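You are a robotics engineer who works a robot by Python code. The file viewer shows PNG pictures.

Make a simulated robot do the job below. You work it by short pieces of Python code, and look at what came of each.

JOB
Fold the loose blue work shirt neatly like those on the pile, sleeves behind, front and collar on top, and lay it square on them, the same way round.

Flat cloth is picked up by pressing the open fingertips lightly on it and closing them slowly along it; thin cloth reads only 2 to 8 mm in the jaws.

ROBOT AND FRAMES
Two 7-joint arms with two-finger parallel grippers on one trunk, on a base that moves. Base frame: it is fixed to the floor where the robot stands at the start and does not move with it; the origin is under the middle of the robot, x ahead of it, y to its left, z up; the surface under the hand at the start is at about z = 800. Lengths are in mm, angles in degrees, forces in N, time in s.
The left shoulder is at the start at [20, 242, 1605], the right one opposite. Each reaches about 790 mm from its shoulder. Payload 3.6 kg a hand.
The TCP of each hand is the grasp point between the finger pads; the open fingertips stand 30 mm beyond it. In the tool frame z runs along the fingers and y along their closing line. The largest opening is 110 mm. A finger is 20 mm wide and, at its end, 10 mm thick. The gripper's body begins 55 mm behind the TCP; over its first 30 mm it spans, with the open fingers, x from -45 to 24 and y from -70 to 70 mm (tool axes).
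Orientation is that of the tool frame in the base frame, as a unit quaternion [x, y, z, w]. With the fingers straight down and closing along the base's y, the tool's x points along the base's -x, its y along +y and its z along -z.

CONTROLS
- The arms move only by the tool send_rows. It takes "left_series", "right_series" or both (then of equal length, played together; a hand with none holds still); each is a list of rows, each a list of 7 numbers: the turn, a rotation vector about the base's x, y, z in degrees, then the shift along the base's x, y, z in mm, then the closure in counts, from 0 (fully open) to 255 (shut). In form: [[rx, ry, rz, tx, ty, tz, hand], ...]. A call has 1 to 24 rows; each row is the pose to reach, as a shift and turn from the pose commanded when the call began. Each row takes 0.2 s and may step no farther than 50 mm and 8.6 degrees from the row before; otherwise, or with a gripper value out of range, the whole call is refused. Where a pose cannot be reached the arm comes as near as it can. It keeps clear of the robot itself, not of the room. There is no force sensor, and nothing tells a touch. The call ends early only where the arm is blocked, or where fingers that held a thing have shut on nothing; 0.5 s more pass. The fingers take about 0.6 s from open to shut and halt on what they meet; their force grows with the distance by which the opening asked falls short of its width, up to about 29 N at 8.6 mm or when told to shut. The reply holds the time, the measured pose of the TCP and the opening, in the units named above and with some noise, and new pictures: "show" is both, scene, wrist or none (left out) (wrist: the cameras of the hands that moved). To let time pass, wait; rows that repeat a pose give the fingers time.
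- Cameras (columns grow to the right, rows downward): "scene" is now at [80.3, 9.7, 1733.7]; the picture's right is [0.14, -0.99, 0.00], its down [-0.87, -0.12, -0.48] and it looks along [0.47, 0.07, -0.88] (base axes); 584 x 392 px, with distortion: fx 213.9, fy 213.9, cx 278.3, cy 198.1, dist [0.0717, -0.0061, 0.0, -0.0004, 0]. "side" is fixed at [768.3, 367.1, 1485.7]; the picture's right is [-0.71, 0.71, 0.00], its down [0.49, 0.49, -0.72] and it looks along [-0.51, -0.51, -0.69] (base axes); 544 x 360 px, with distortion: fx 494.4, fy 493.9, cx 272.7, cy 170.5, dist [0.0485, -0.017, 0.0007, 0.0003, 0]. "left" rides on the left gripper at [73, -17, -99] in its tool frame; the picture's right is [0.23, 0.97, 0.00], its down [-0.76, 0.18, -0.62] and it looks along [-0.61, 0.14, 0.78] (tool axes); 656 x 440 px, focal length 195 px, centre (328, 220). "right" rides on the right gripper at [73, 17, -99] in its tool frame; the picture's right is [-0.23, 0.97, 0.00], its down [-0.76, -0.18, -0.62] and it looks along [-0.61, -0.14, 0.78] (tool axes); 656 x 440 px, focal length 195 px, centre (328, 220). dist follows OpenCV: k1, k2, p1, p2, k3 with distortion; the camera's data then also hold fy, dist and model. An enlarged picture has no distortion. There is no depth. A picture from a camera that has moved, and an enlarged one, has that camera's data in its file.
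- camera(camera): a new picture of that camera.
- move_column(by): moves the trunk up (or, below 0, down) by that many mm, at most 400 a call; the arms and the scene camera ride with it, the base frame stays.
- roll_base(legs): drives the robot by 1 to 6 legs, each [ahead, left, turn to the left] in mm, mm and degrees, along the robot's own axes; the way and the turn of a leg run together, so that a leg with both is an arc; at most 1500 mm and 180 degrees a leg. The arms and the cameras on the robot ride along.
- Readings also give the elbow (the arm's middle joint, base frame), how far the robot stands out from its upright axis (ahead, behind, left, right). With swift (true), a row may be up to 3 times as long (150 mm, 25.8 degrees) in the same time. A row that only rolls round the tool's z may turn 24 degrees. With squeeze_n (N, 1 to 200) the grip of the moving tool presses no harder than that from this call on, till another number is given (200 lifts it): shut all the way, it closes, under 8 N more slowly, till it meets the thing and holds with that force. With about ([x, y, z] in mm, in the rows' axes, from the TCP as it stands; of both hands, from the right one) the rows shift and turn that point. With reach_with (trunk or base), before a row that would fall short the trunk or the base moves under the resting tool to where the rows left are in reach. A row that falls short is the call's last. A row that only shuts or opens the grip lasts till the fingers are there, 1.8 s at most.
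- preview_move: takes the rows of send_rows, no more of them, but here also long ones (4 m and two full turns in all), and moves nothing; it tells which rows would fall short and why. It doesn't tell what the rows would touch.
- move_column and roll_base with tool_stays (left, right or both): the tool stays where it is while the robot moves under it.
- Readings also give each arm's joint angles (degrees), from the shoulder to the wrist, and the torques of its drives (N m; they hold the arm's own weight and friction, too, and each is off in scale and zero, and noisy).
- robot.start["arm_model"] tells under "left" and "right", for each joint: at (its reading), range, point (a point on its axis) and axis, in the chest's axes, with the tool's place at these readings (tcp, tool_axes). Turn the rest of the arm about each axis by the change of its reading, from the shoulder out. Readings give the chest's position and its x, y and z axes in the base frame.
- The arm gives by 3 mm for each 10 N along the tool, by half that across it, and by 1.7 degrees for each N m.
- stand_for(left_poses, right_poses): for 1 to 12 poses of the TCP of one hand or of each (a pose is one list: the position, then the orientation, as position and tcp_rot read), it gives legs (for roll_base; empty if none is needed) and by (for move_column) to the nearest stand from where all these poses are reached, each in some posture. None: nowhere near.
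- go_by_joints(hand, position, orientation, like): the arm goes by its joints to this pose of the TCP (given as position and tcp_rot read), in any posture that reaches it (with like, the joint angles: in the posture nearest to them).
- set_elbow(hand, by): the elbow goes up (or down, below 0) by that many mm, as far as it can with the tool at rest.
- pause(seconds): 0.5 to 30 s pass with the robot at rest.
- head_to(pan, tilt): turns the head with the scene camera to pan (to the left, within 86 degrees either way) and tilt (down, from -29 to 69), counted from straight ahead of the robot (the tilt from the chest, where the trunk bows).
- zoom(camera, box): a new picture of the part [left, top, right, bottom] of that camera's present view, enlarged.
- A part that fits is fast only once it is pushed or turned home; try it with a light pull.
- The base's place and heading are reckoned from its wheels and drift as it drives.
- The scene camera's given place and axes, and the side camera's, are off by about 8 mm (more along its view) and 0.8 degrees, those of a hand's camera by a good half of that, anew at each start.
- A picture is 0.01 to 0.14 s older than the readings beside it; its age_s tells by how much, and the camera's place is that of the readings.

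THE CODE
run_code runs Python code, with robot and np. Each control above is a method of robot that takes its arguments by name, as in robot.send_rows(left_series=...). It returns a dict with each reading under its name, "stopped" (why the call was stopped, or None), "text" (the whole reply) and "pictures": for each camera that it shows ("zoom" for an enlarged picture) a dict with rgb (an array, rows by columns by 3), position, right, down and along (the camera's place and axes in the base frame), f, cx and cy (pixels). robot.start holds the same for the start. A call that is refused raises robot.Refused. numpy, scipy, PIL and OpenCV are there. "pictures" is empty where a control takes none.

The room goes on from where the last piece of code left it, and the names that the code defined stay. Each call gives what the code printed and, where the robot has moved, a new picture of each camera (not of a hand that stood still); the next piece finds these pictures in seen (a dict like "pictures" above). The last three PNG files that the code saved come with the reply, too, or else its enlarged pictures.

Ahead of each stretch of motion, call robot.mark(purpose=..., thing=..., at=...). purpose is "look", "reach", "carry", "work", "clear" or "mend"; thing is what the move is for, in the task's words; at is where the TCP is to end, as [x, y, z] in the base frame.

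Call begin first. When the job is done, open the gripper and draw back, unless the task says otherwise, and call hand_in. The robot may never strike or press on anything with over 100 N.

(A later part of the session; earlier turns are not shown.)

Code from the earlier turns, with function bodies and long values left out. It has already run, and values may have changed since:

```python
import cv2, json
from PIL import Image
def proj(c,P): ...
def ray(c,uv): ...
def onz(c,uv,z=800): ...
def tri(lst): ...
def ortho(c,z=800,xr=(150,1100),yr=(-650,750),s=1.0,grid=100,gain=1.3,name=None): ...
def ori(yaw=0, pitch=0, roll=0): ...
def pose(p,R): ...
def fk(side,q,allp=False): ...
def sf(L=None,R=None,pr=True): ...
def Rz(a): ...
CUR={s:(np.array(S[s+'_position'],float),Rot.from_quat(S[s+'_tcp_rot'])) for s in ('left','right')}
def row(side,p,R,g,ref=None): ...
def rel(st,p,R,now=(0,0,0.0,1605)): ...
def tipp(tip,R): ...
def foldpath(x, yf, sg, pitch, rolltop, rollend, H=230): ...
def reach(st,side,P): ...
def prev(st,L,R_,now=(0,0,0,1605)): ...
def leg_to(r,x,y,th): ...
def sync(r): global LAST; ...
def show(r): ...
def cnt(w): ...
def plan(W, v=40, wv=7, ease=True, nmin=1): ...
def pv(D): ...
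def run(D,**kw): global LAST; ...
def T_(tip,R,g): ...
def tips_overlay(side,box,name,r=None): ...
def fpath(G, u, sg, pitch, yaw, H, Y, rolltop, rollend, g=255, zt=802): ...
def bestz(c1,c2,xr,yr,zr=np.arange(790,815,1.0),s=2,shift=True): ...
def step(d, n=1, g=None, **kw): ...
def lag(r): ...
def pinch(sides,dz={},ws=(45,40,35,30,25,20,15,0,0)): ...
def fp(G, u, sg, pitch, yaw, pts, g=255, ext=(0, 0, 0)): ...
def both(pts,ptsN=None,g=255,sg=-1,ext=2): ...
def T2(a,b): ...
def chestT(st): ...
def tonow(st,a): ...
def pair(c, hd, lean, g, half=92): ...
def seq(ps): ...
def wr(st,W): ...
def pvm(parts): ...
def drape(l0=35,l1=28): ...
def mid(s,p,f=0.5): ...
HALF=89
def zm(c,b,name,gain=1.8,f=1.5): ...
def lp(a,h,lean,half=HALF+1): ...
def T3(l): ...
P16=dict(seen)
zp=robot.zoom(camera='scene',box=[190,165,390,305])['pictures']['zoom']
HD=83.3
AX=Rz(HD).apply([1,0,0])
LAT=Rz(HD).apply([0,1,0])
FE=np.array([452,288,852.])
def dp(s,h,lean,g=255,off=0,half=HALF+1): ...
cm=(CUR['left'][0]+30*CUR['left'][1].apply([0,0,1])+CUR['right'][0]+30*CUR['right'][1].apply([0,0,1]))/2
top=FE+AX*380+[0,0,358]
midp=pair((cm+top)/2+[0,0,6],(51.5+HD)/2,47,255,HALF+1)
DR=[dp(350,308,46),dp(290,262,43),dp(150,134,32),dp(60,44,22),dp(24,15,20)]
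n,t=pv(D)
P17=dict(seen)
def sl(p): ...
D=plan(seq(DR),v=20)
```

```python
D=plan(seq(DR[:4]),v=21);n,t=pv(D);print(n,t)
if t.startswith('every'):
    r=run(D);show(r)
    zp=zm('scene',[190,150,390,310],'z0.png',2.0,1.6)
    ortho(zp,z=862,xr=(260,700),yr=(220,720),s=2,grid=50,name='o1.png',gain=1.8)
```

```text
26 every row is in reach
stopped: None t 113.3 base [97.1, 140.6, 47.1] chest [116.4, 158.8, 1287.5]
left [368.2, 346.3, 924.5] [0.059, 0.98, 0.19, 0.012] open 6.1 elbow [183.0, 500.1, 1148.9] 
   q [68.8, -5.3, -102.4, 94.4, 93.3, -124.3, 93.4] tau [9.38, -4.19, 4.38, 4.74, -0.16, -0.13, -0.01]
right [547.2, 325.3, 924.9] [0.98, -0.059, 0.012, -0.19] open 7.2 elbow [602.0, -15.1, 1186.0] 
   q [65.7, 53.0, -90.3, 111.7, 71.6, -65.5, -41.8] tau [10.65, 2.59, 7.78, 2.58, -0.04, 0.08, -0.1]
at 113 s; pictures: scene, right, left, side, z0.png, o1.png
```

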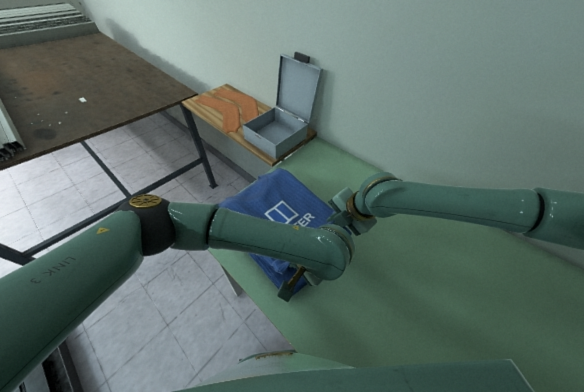

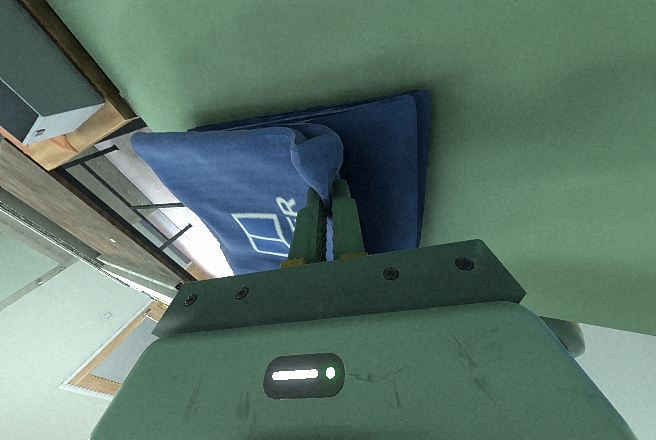

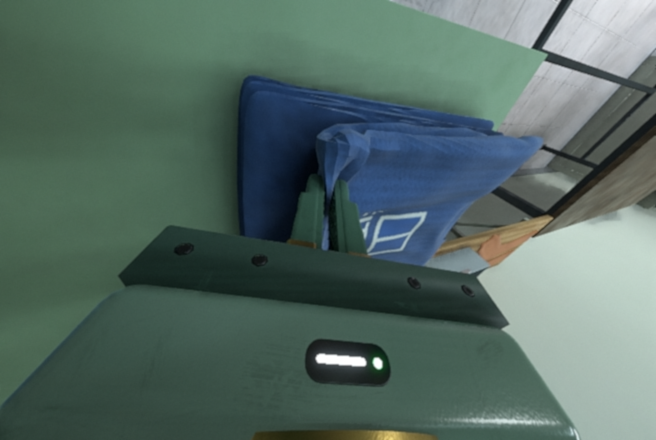

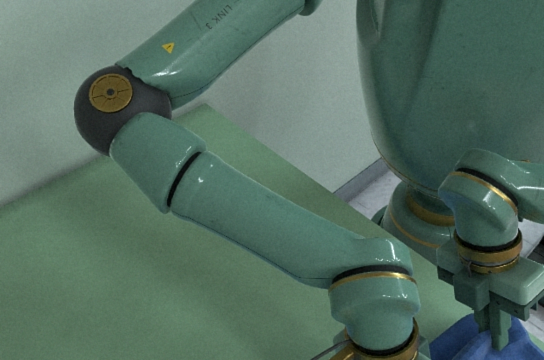

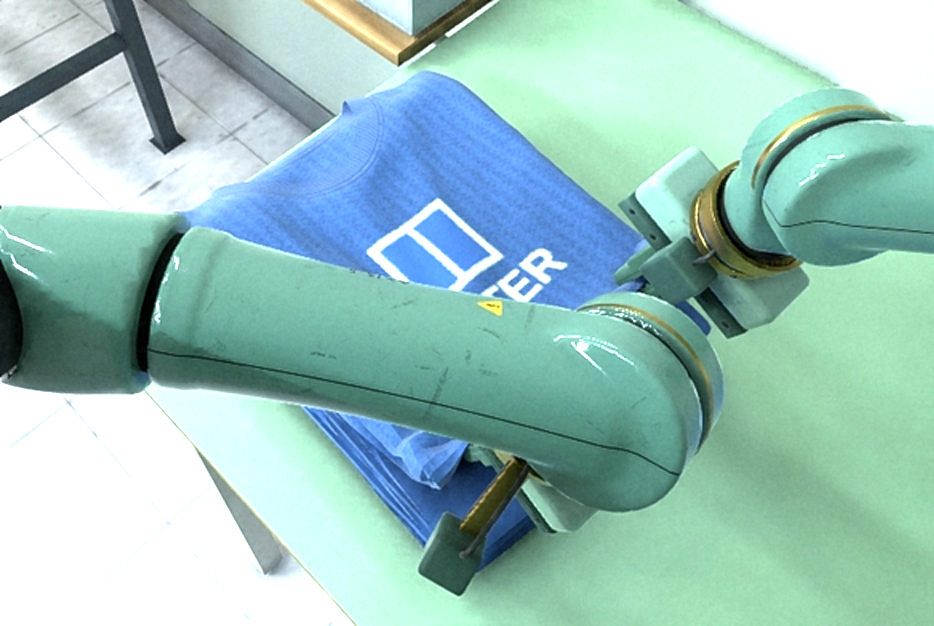

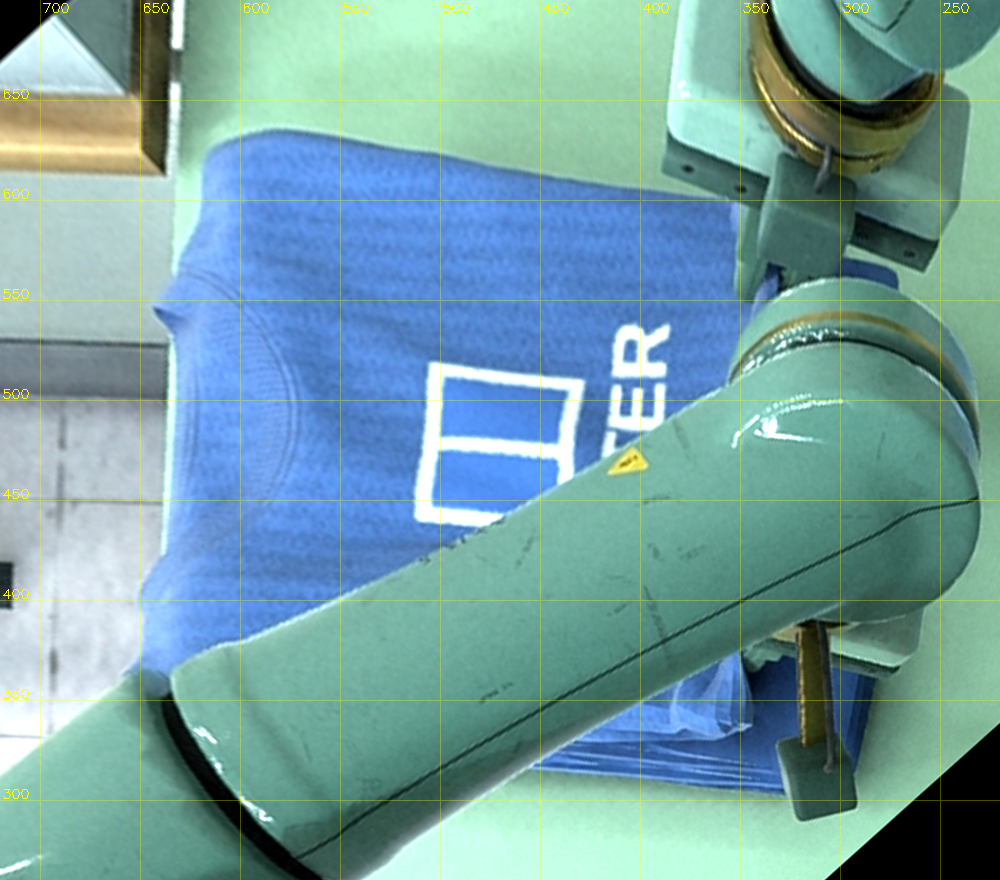

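```python
P18=dict(seen)
def orthoP(c,z,name,sr=(-60,420),lr=(-200,200),s=2,gain=1.8):
    ss=np.arange(sr[1],sr[0],-1/s);ll=np.arange(lr[1],lr[0],-1/s);Sg,Lg=np.meshgrid(ss,ll,indexing='ij')
    Pw=FE*[1,1,0]+Sg[...,None]*AX+Lg[...,None]*LAT+[0,0,z]
    uv=proj(c,Pw).astype(np.float32);im=cv2.remap(np.ascontiguousarray(c['rgb']),uv[...,0],uv[...,1],cv2.INTER_CUBIC)
    im=np.clip(im.astype(float)*gain,0,255).astype(np.uint8);ov=im.copy()
    for a in range(-50,sr[1],50):
        rr=int((sr[1]-a)*s);cv2.line(ov,(0,rr),(im.shape[1],rr),(255,255,0),1)
        for v in (im,ov): cv2.putText(v,str(a),(2,rr-2),0,0.45,(255,0,0),1)
    for a in range(-150,200,50):
        q=int((lr[1]-a)*s);cv2.line(ov,(q,0),(q,im.shape[0]),(255,255,0),1)
        for v in (im,ov): cv2.putText(v,str(a),(q+2,12),0,0.45,(255,0,0),1)
    im=cv2.addWeighted(im,0.7,ov,0.3,0)
    if name: Image.fromarray(im).save(name)
    return im
Image.fromarray(np.hstack([orthoP(P18['left'],850,None),orthoP(P18['right'],850,None)])).save('o1.png')
zb=zm('left',[220,50,560,260],'z1.png',1.9,1.5);zc=zm('right',[110,60,450,270],'z2.png',2.1,1.5)
```

```text
at 114 s; pictures: o1.png, z1.png, z2.png
```

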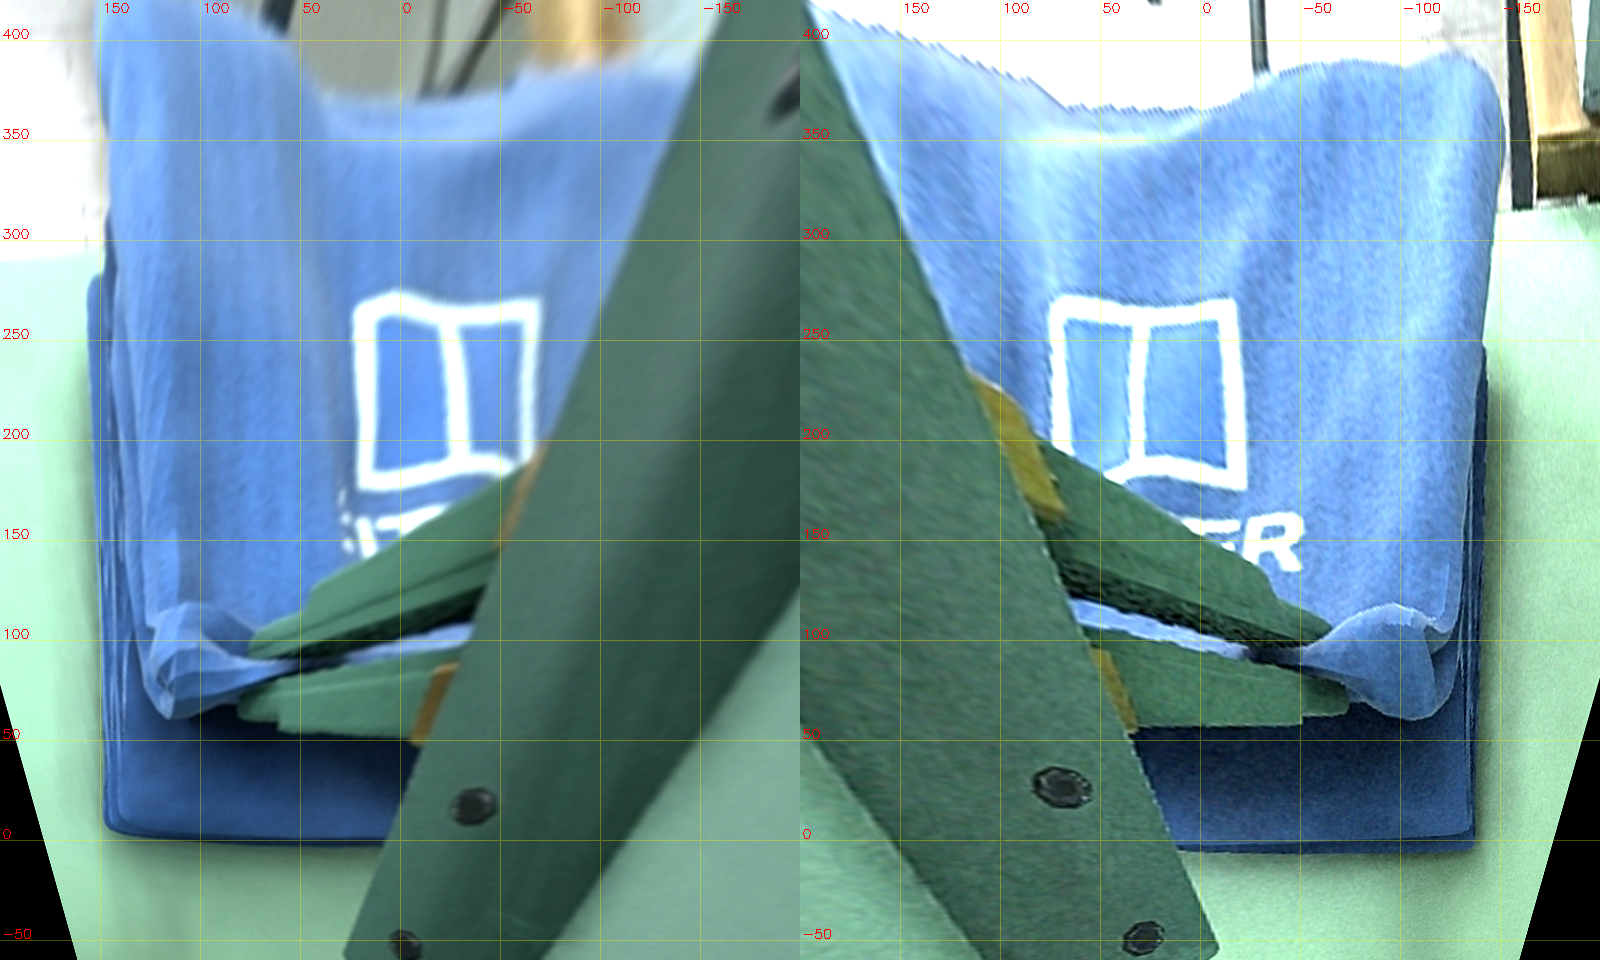

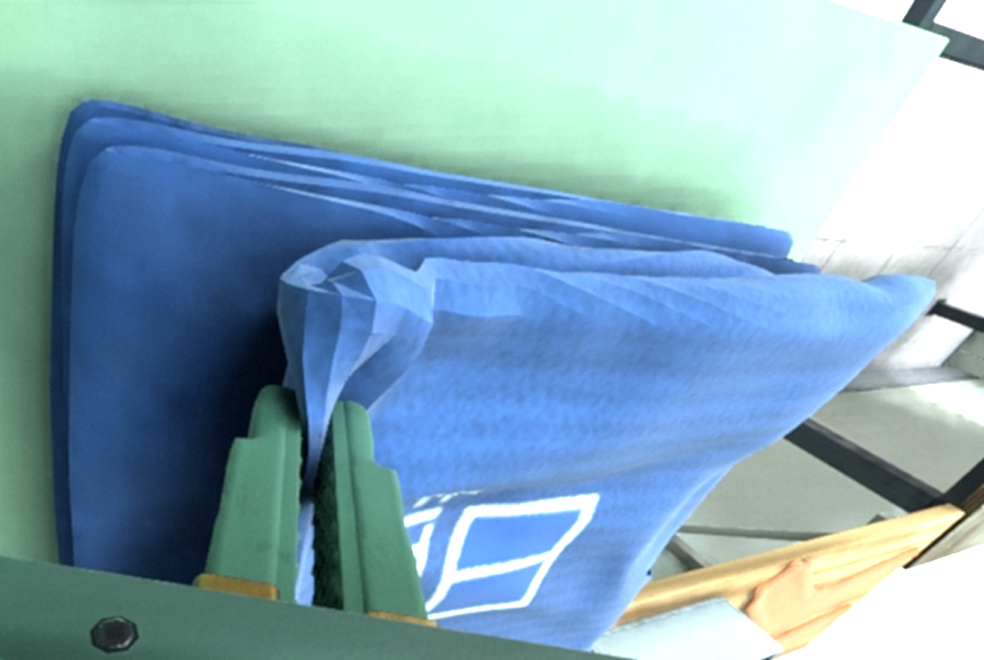

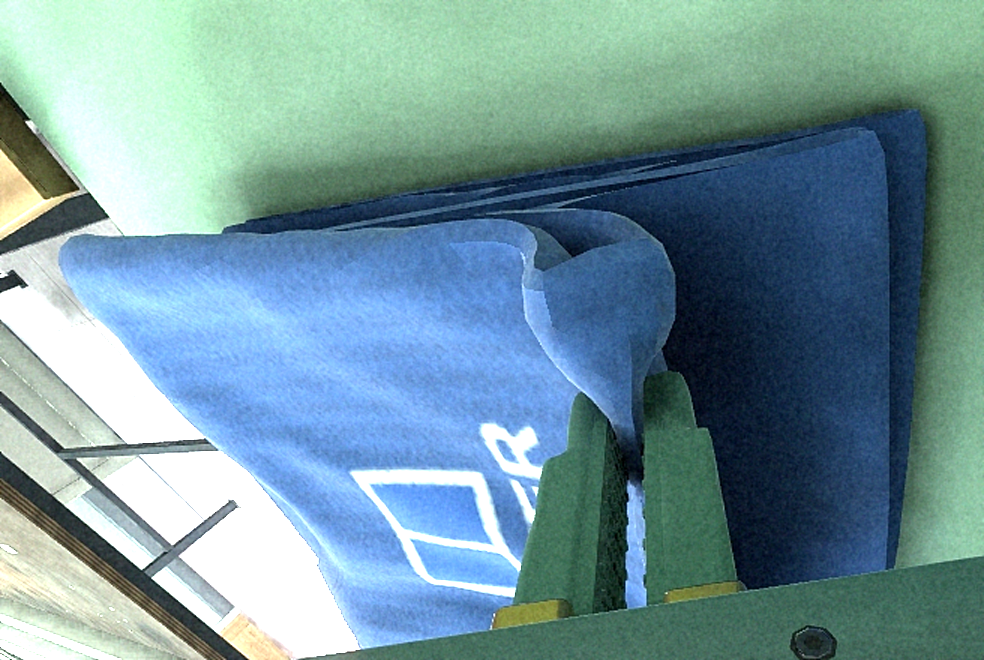

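```python
D=plan(seq([dp(38,24,23,off=2),dp(24,15,24,off=3)]),v=10);n,t=pv(D);print(n,t)
if not t.startswith('every'):
    D=plan(seq([dp(38,24,21,off=2),dp(24,15,20,off=3)]),v=10);n,t=pv(D);print(n,t)
if t.startswith('every'):
    r=run(D);lag(r)
    zp=zm('scene',[190,150,390,310],'z0.png',2.0,1.6)
    zb=zm('left',[220,50,560,260],'z1.png',1.9,1.5);zc=zm('right',[110,60,450,270],'z2.png',2.1,1.5)
```

```text
6 every row is in reach
left cmd [361.  310.6 894.4] meas-cmd [0.1 0.3 2.9] open 6.8 tau [6.96, -7.06, 3.24, 5.02, 1.04, 0.62, 0.1]
right cmd [539.8 289.6 894.4] meas-cmd [-0.1  1.7  4.6] open 8.0 tau [5.64, 4.48, 3.53, 1.7, 0.44, -0.58, -0.09]
at 115 s; pictures: scene, right, left, side, z0.png, z1.png, z2.png
```

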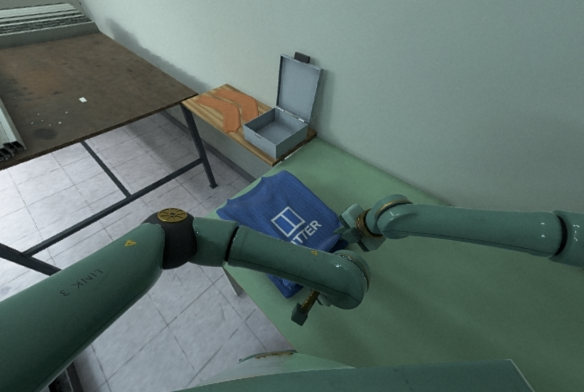

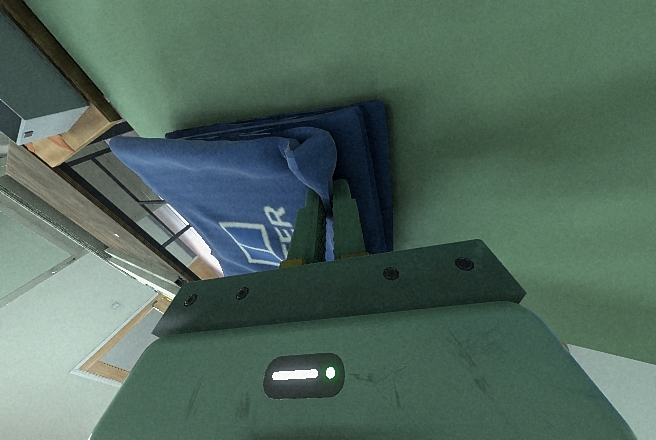

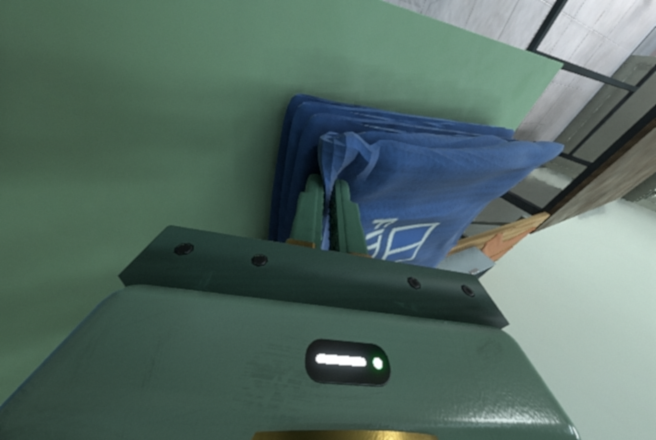

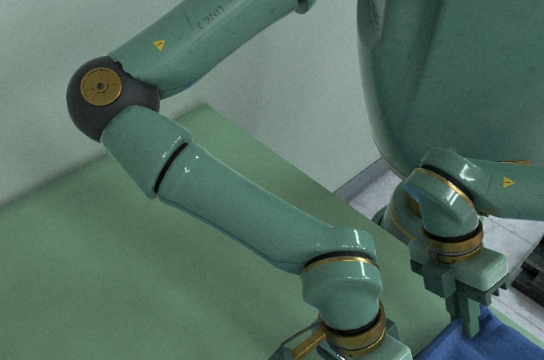

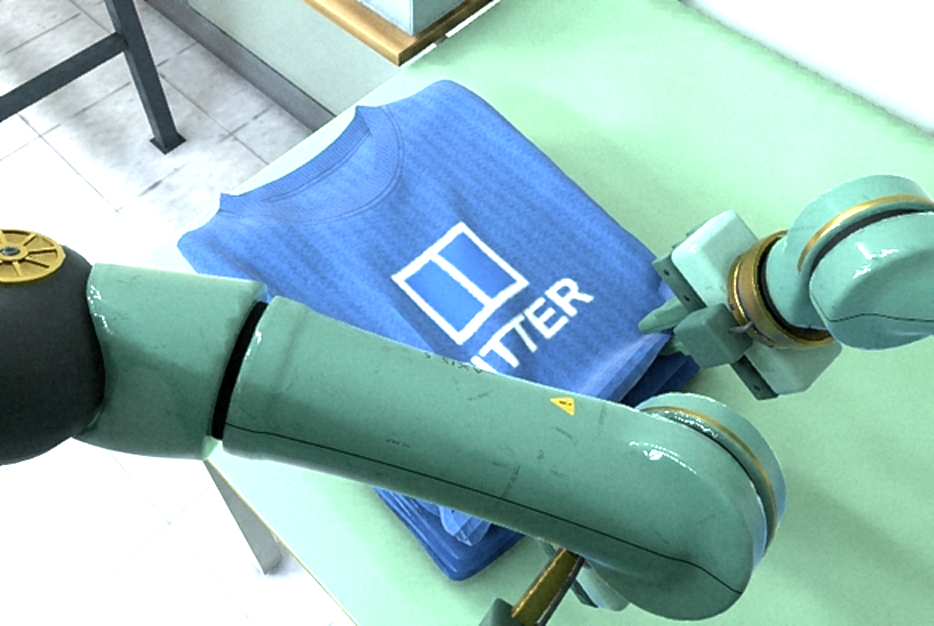

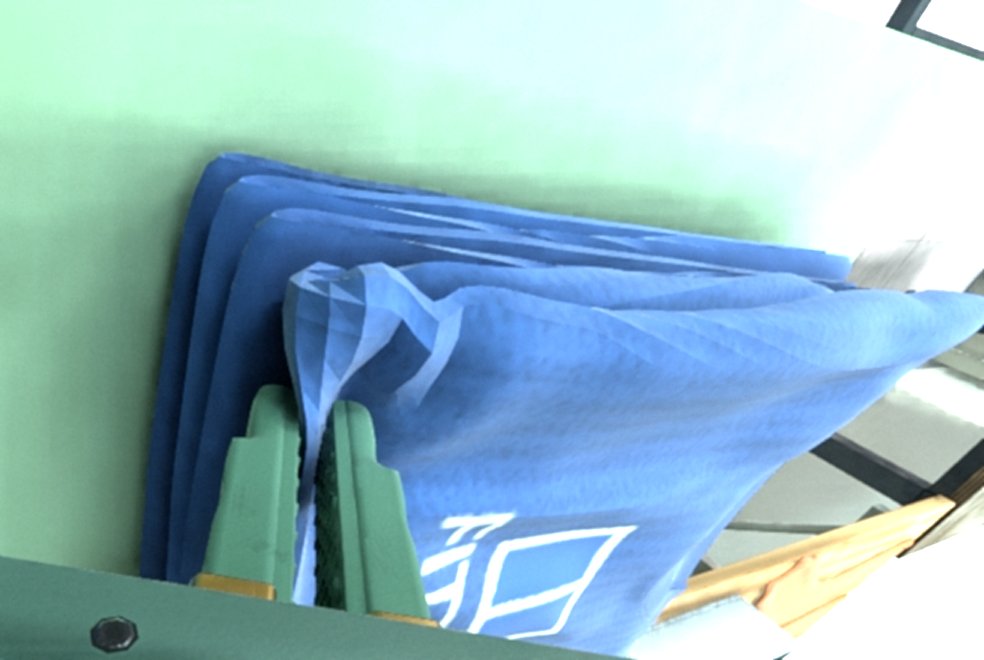

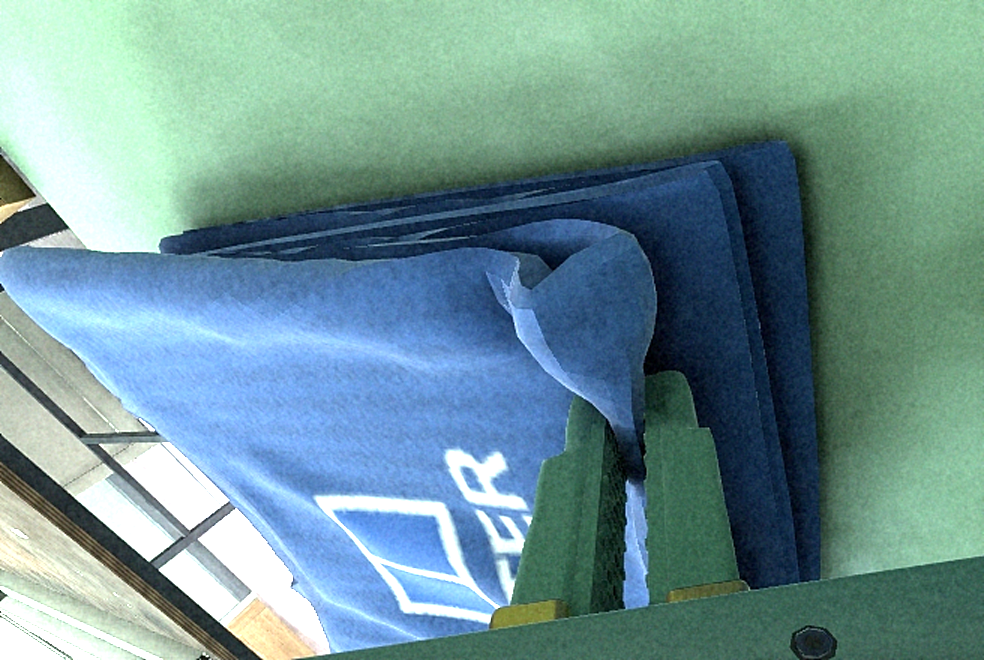

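```python
P19=dict(seen)
for nm,l in (('shoulder R',[(zp,(440/1.6,83/1.6)),(P19['right'],(110,141))]),('shoulder L',[(zp,(180/1.6,243/1.6)),(P19['left'],(562,147))]),
  ('logo TR',[(zp,(463/1.6,223/1.6)),(zc,(316/1.5,496/1.5))]),('logo TL',[(zp,(391/1.6,277/1.6)),(zb,(637/1.5,527/1.5))]),('tip L',[(zp,(221/1.6,195/1.6)),(zc,(292/1.5,586/1.5))])):
    p,e=tri(l);print(nm,sl(p),e)
for nm,l in (('pile shoulder R',[(P17['scene'],(282,177)),(P17['left'],(156,204))]),('pile shoulder L',[(P17['scene'],(222,216)),(P17['right'],(503,207))])):
    p,e=tri(l);print(nm,sl(p),e)
Image.fromarray(np.hstack([orthoP(zp,868,None),orthoP(P17['scene'],842,None)])).save('o1.png')
```

```text
shoulder R [330, -143, 7] [7.2, 7.2]
shoulder L [307, 153, 35] [2.4, 2.4]
logo TR [188, -36, 23] [4.4, 4.4]
logo TL [180, 49, 31] [2.9, 2.9]
tip L [355, 89, 3] [2.9, 2.9]
pile shoulder R [327, -138, -24] [3.6, 3.6]
pile shoulder L [317, 139, -9] [2.8, 2.8]
at 115 s; pictures: o1.png
```

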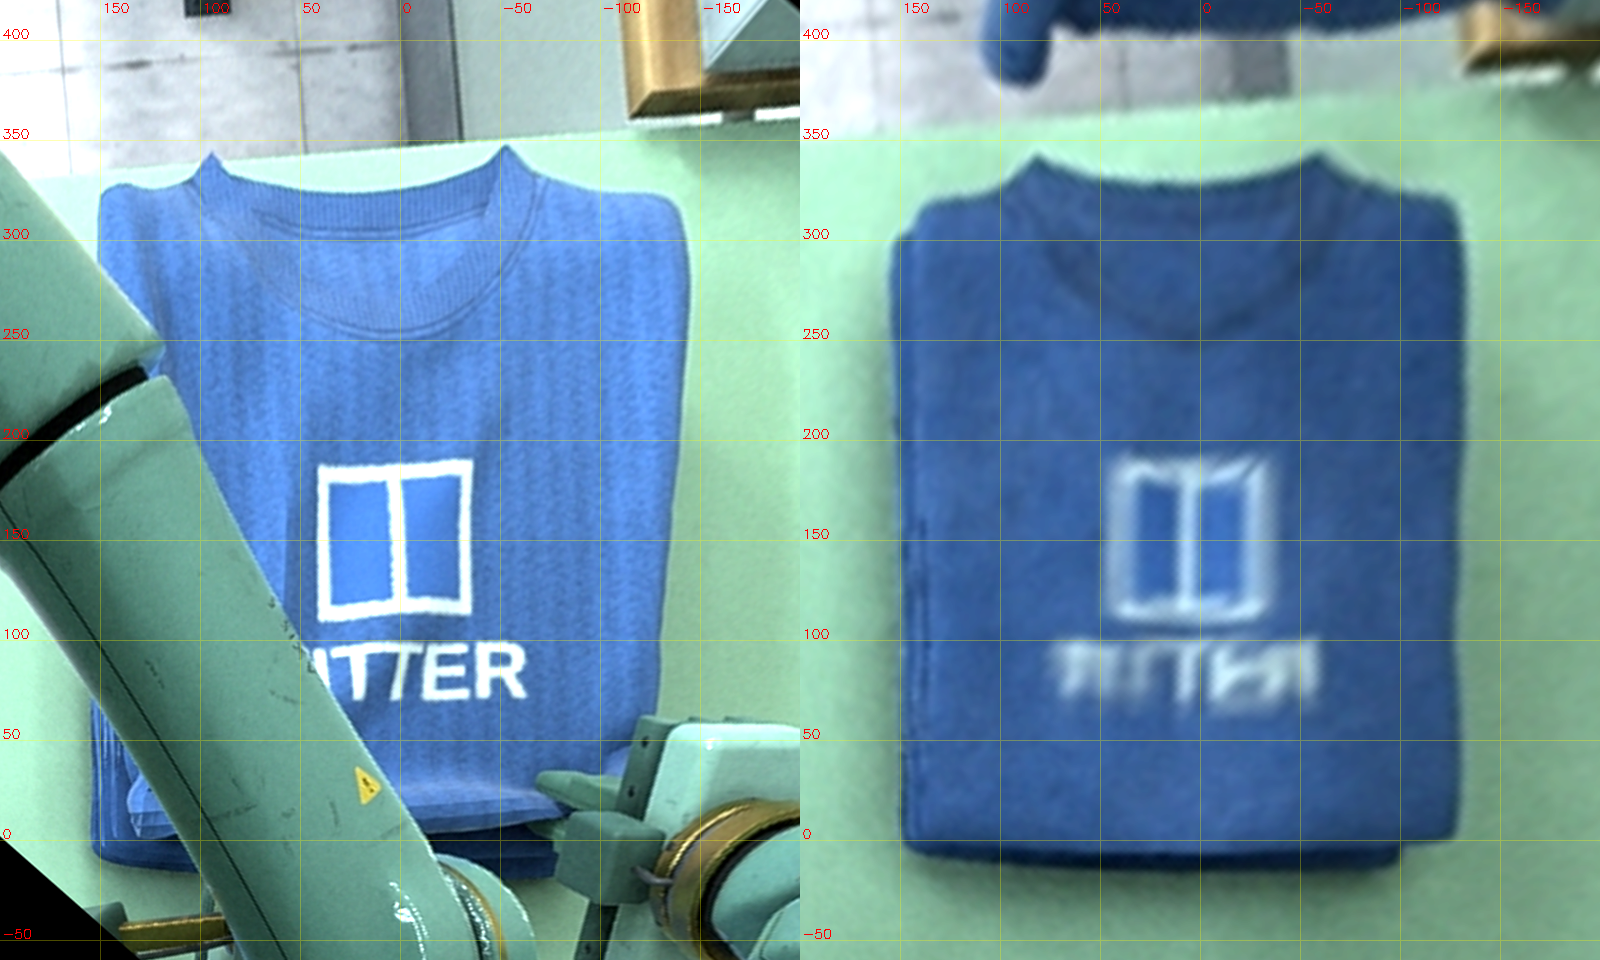

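```python
robot.mark(purpose='clear',thing='folded shirt on the pile',at=[450,200,1050])
W=seq([dp(23,23,24,255,3),dp(22,26,24,cnt(20),3),dp(19,30,24,cnt(32),3)])
D={s:W[s]+[W[s][-1]] for s in W};print(pv(D))
r=run(D);lag(r)
D=plan(seq([dp(2,62,22,cnt(42),3),dp(-25,120,14,cnt(70),-8,HALF+12),dp(-50,190,8,0,-40,HALF+35)]),v=24);n,t=pv(D);print(n,t)
if t.startswith('every'):
    r=run(D);show(r)
    zp=zm('scene',[190,150,390,310],'z0.png',2.0,1.6)
```

```text
(4, 'every row is in reach')
left cmd [360.4 305.6 909.4] meas-cmd [-0.1 -0.3  0.8] open 31.9 tau [8.78, -5.75, 4.11, 3.92, -0.28, -0.32, 0.0]
right cmd [539.2 284.6 909.4] meas-cmd [ 0.3 -0.1  0.8] open 31.9 tau [8.85, 3.25, 7.1, 3.04, -0.17, 0.22, -0.08]
10 left hand would fall short: row 5, 6, 7, 8, 9, 10 (row 5: the arm would meet the robot's body; short by 12.0 mm and 2.0 degrees; the last pose is in reach with the trunk moved by 100.0 mm; with reach_with the robot looks for a place from which the rows are in reach)
at 117 s; pictures: scene, right, left, side
```

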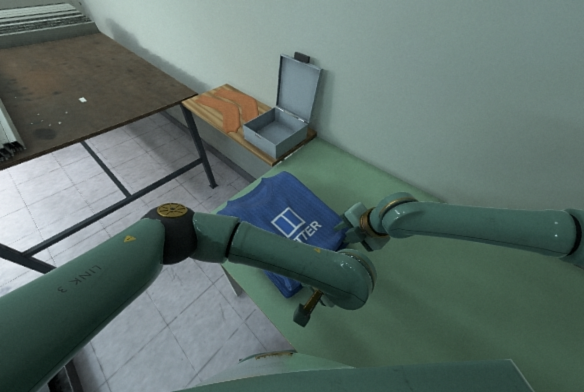

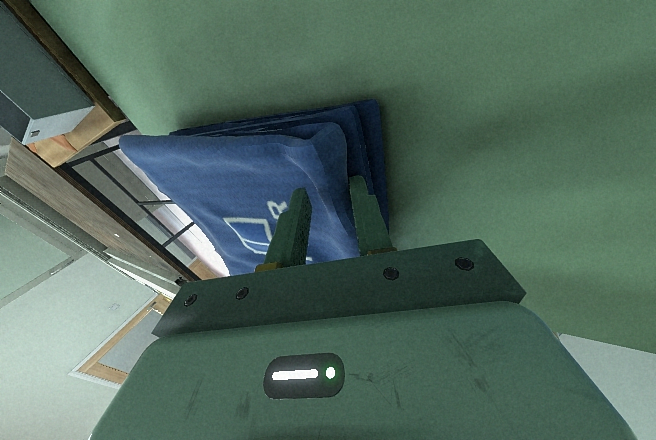

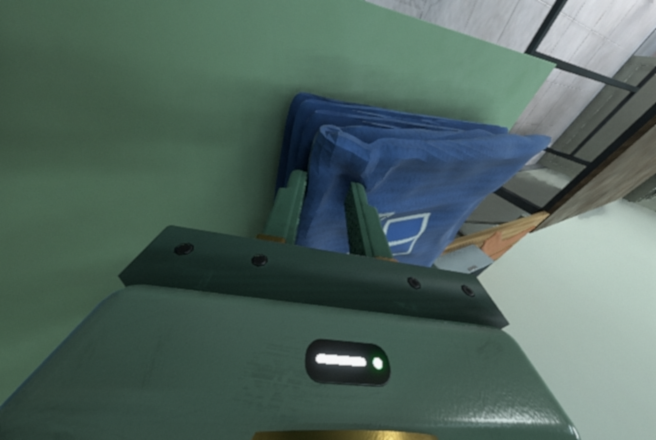

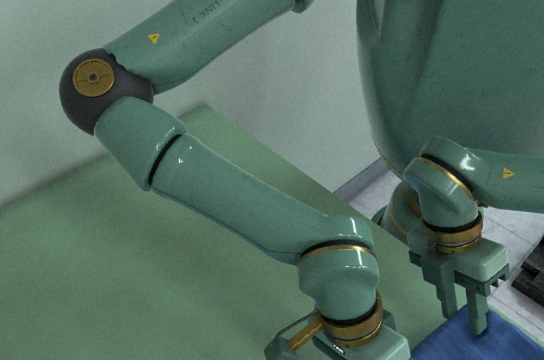

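```python
a=dp(12,75,20,cnt(45),3)
def hp(side,tip,hd,lean,g): return T_(tip,Rz(hd)*ori(-90 if side=='left' else 90,lean),g)
for Lt,Lh in (((210,560,1040),95),((230,540,1020),83),((260,520,1020),83)):
    W={'left':[a['left'],hp('left',(350,375,995),(83+Lh)/2,18,cnt(75)),hp('left',Lt,Lh,15,0)],
       'right':[a['right'],hp('right',(560,255,985),80,12,cnt(75)),hp('right',(590,170,1030),72,5,0)]}
    D=plan(W,v=30);n,t=pv(D);print(Lt,n,t[:200])
    if t.startswith('every'): break
if t.startswith('every'):
    r=run(D);show(r)
    zp=zm('scene',[190,150,390,310],'z0.png',2.0,1.6)
```

```text
(210, 560, 1040) 16 every row is in reach
stopped: None t 120.5 base [97.1, 140.5, 47.1] chest [115.7, 158.2, 1289.4]
left [209.8, 551.6, 1069.6] [-0.042, 0.991, 0.13, -0.005] open 107.9 elbow [-37.0, 647.0, 1242.0] 
   q [82.2, 46.0, -84.1, 129.3, 116.3, -128.6, 85.1] tau [10.41, 0.6, 3.98, 1.83, -0.12, -0.31, 0.07]
right [588.7, 166.6, 1060.9] [0.986, -0.158, 0.006, -0.042] open 107.9 elbow [583.1, -137.1, 1274.8] 
   q [83.8, 79.6, -86.7, 128.2, 112.1, -97.6, -36.2] tau [8.04, 1.0, 7.48, 0.29, 0.08, -0.13, 0.0]
at 120 s; pictures: scene, right, left, side, z0.png
```

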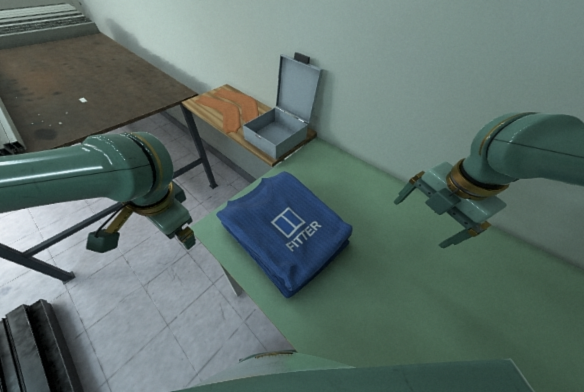

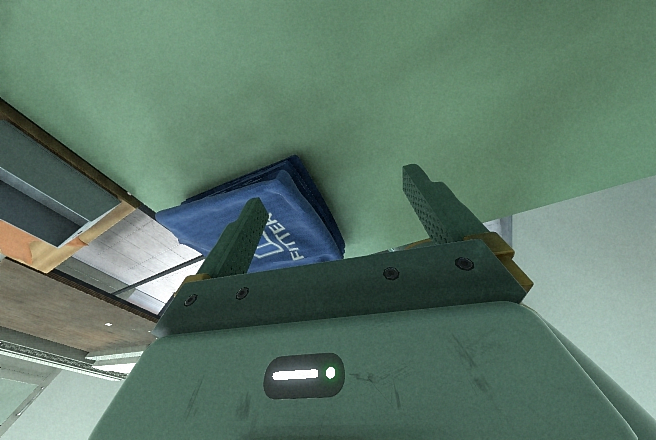

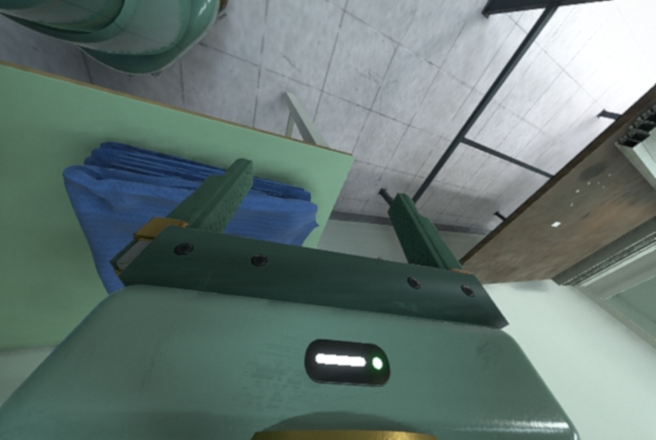

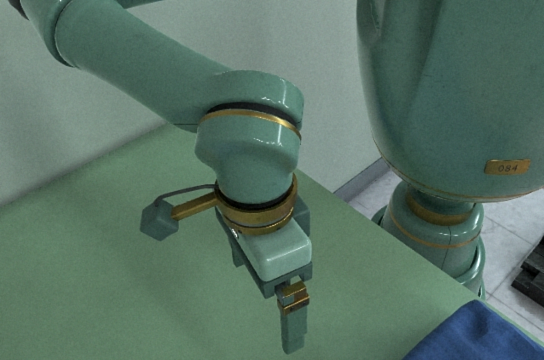

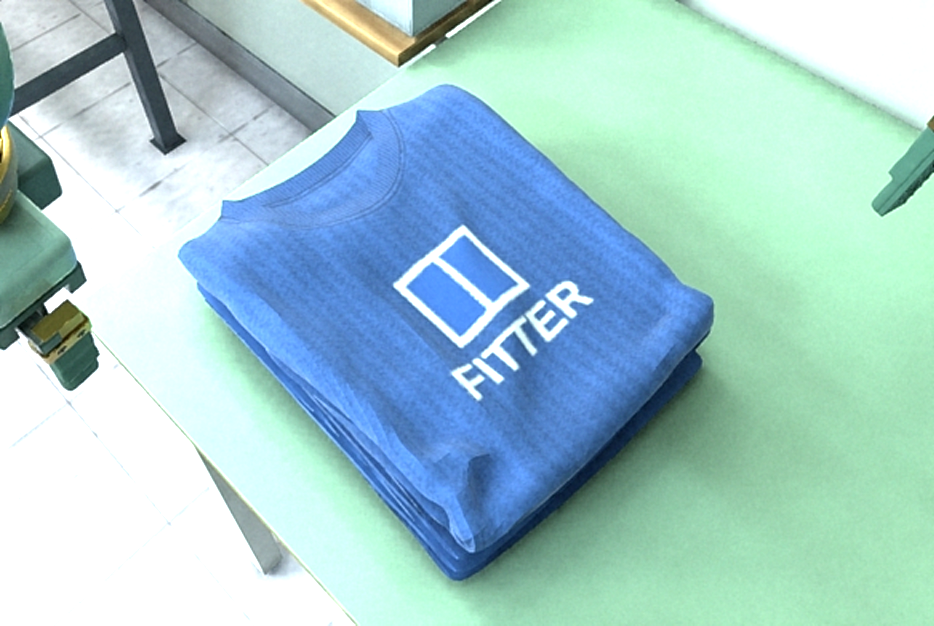

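```python
P20=dict(seen)
Image.fromarray(np.hstack([orthoP(zp,868,None),orthoP(P17['scene'],848,None)])).save('o1.png')
zb=zm('left',[50,125,340,300],'z1.png',1.8,1.5)
zs3=zm('side',[395,270,544,360],'z2.png',2.0,1.6)
zc=robot.zoom(camera='right',box=[140,140,360,280])['pictures']['zoom']
```

```text
at 120 s; pictures: o1.png, z1.png, z2.png
```

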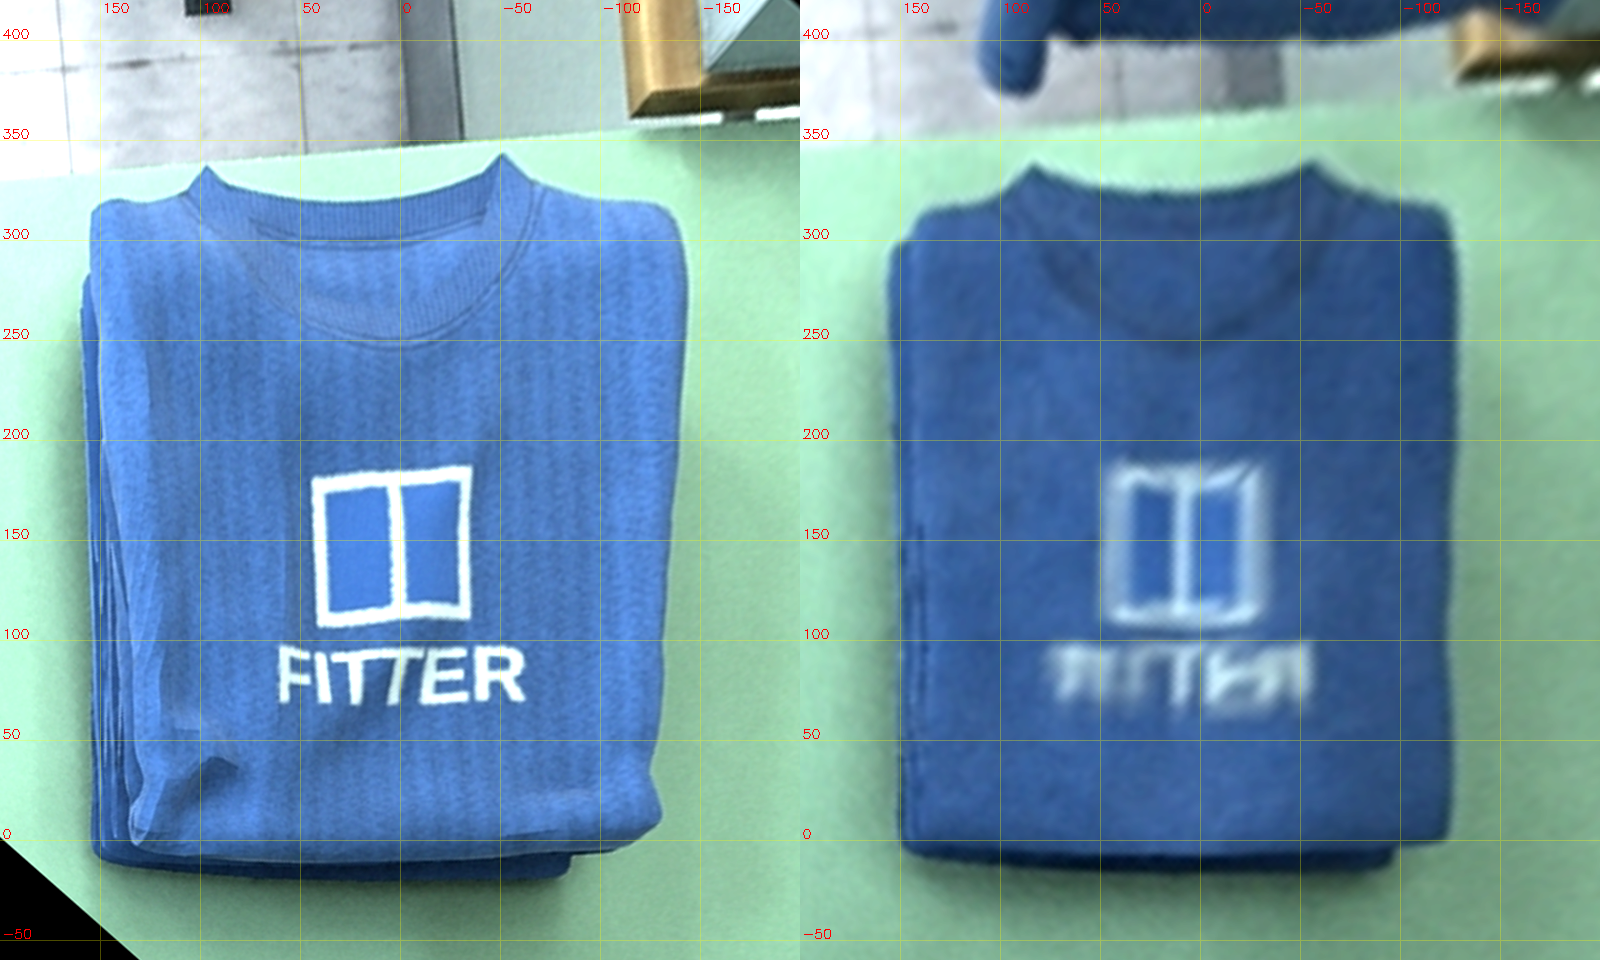

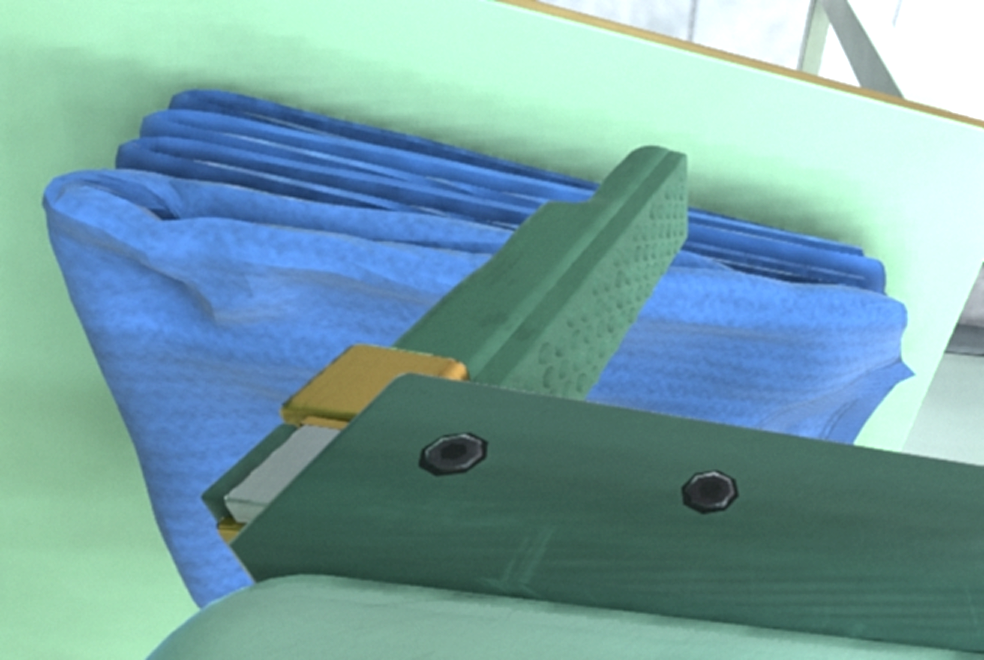

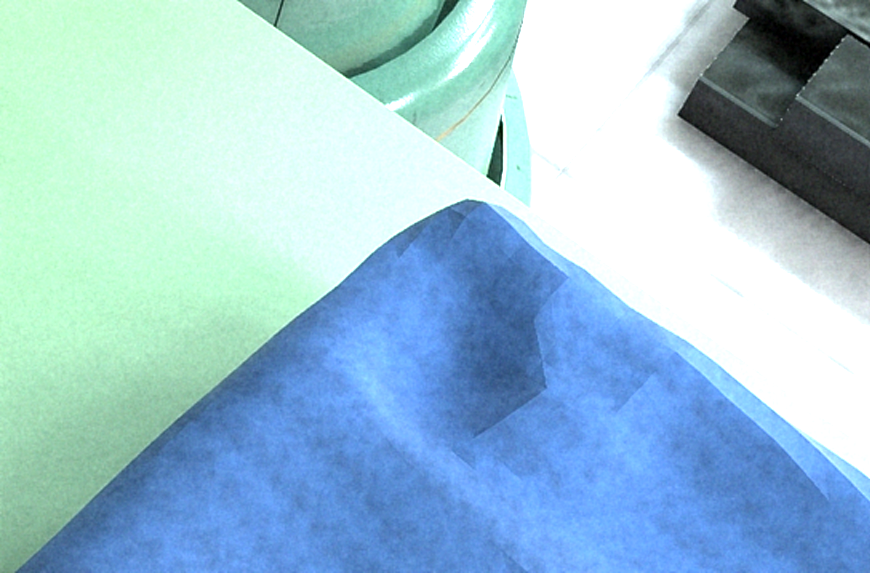

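```python
for nm,l in (('near corner',[(zp,(471/1.6,545/1.6)),(zb,(48/1.5,195/1.5))]),('dimple ridge',[(zp,(470/1.6,458/1.6)),(zb,(205/1.5,295/1.5))]),('logo BR',[(zp,(529/1.6,287/1.6))]*1+[(P20['right'],(278,248))])):
    p,e=tri(l);print(nm,sl(p),e)
r=robot.pause(seconds=2)
zq=zm('scene',[190,150,390,310],'z0.png',1.6,1.6)
d=cv2.GaussianBlur(zq['rgb'].astype(np.float32)-zp['rgb'].astype(np.float32),(0,0),2);print('change',np.abs(d).mean().round(2),np.abs(d).max().round(1))
print(r['left_opening'],r['right_opening'])
```

```text
near corner [0, 131, 31] [2.8, 2.8]
dimple ridge [38, 98, 34] [0.3, 0.3]
logo BR [88, -8, 59] [6.2, 6.2]
change 0.54 37.3
107.9 107.9
at 122 s; pictures: scene, side, z0.png
```

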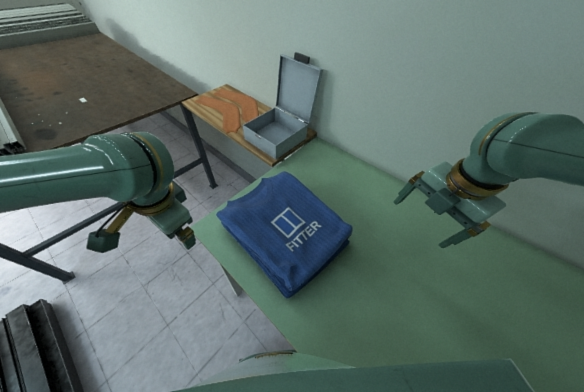

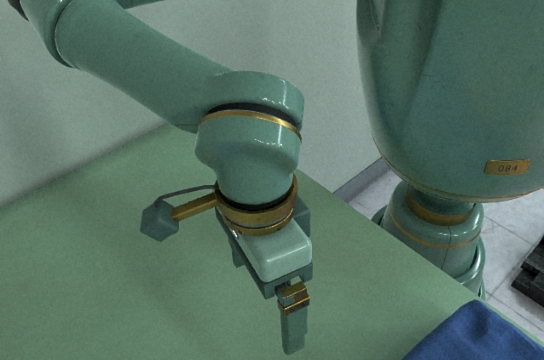

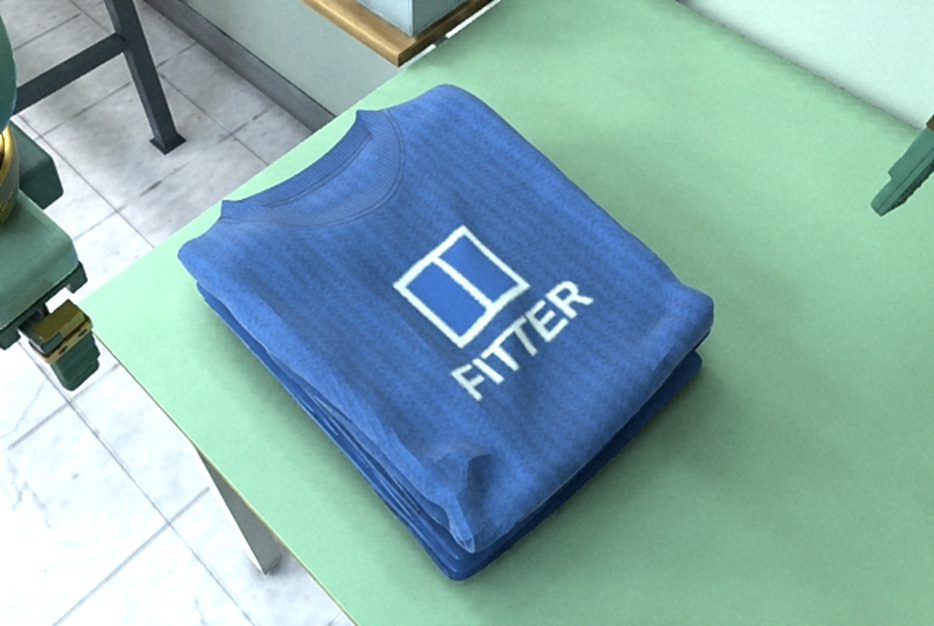

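Request:
hand_in()

```text
Handed in.
```

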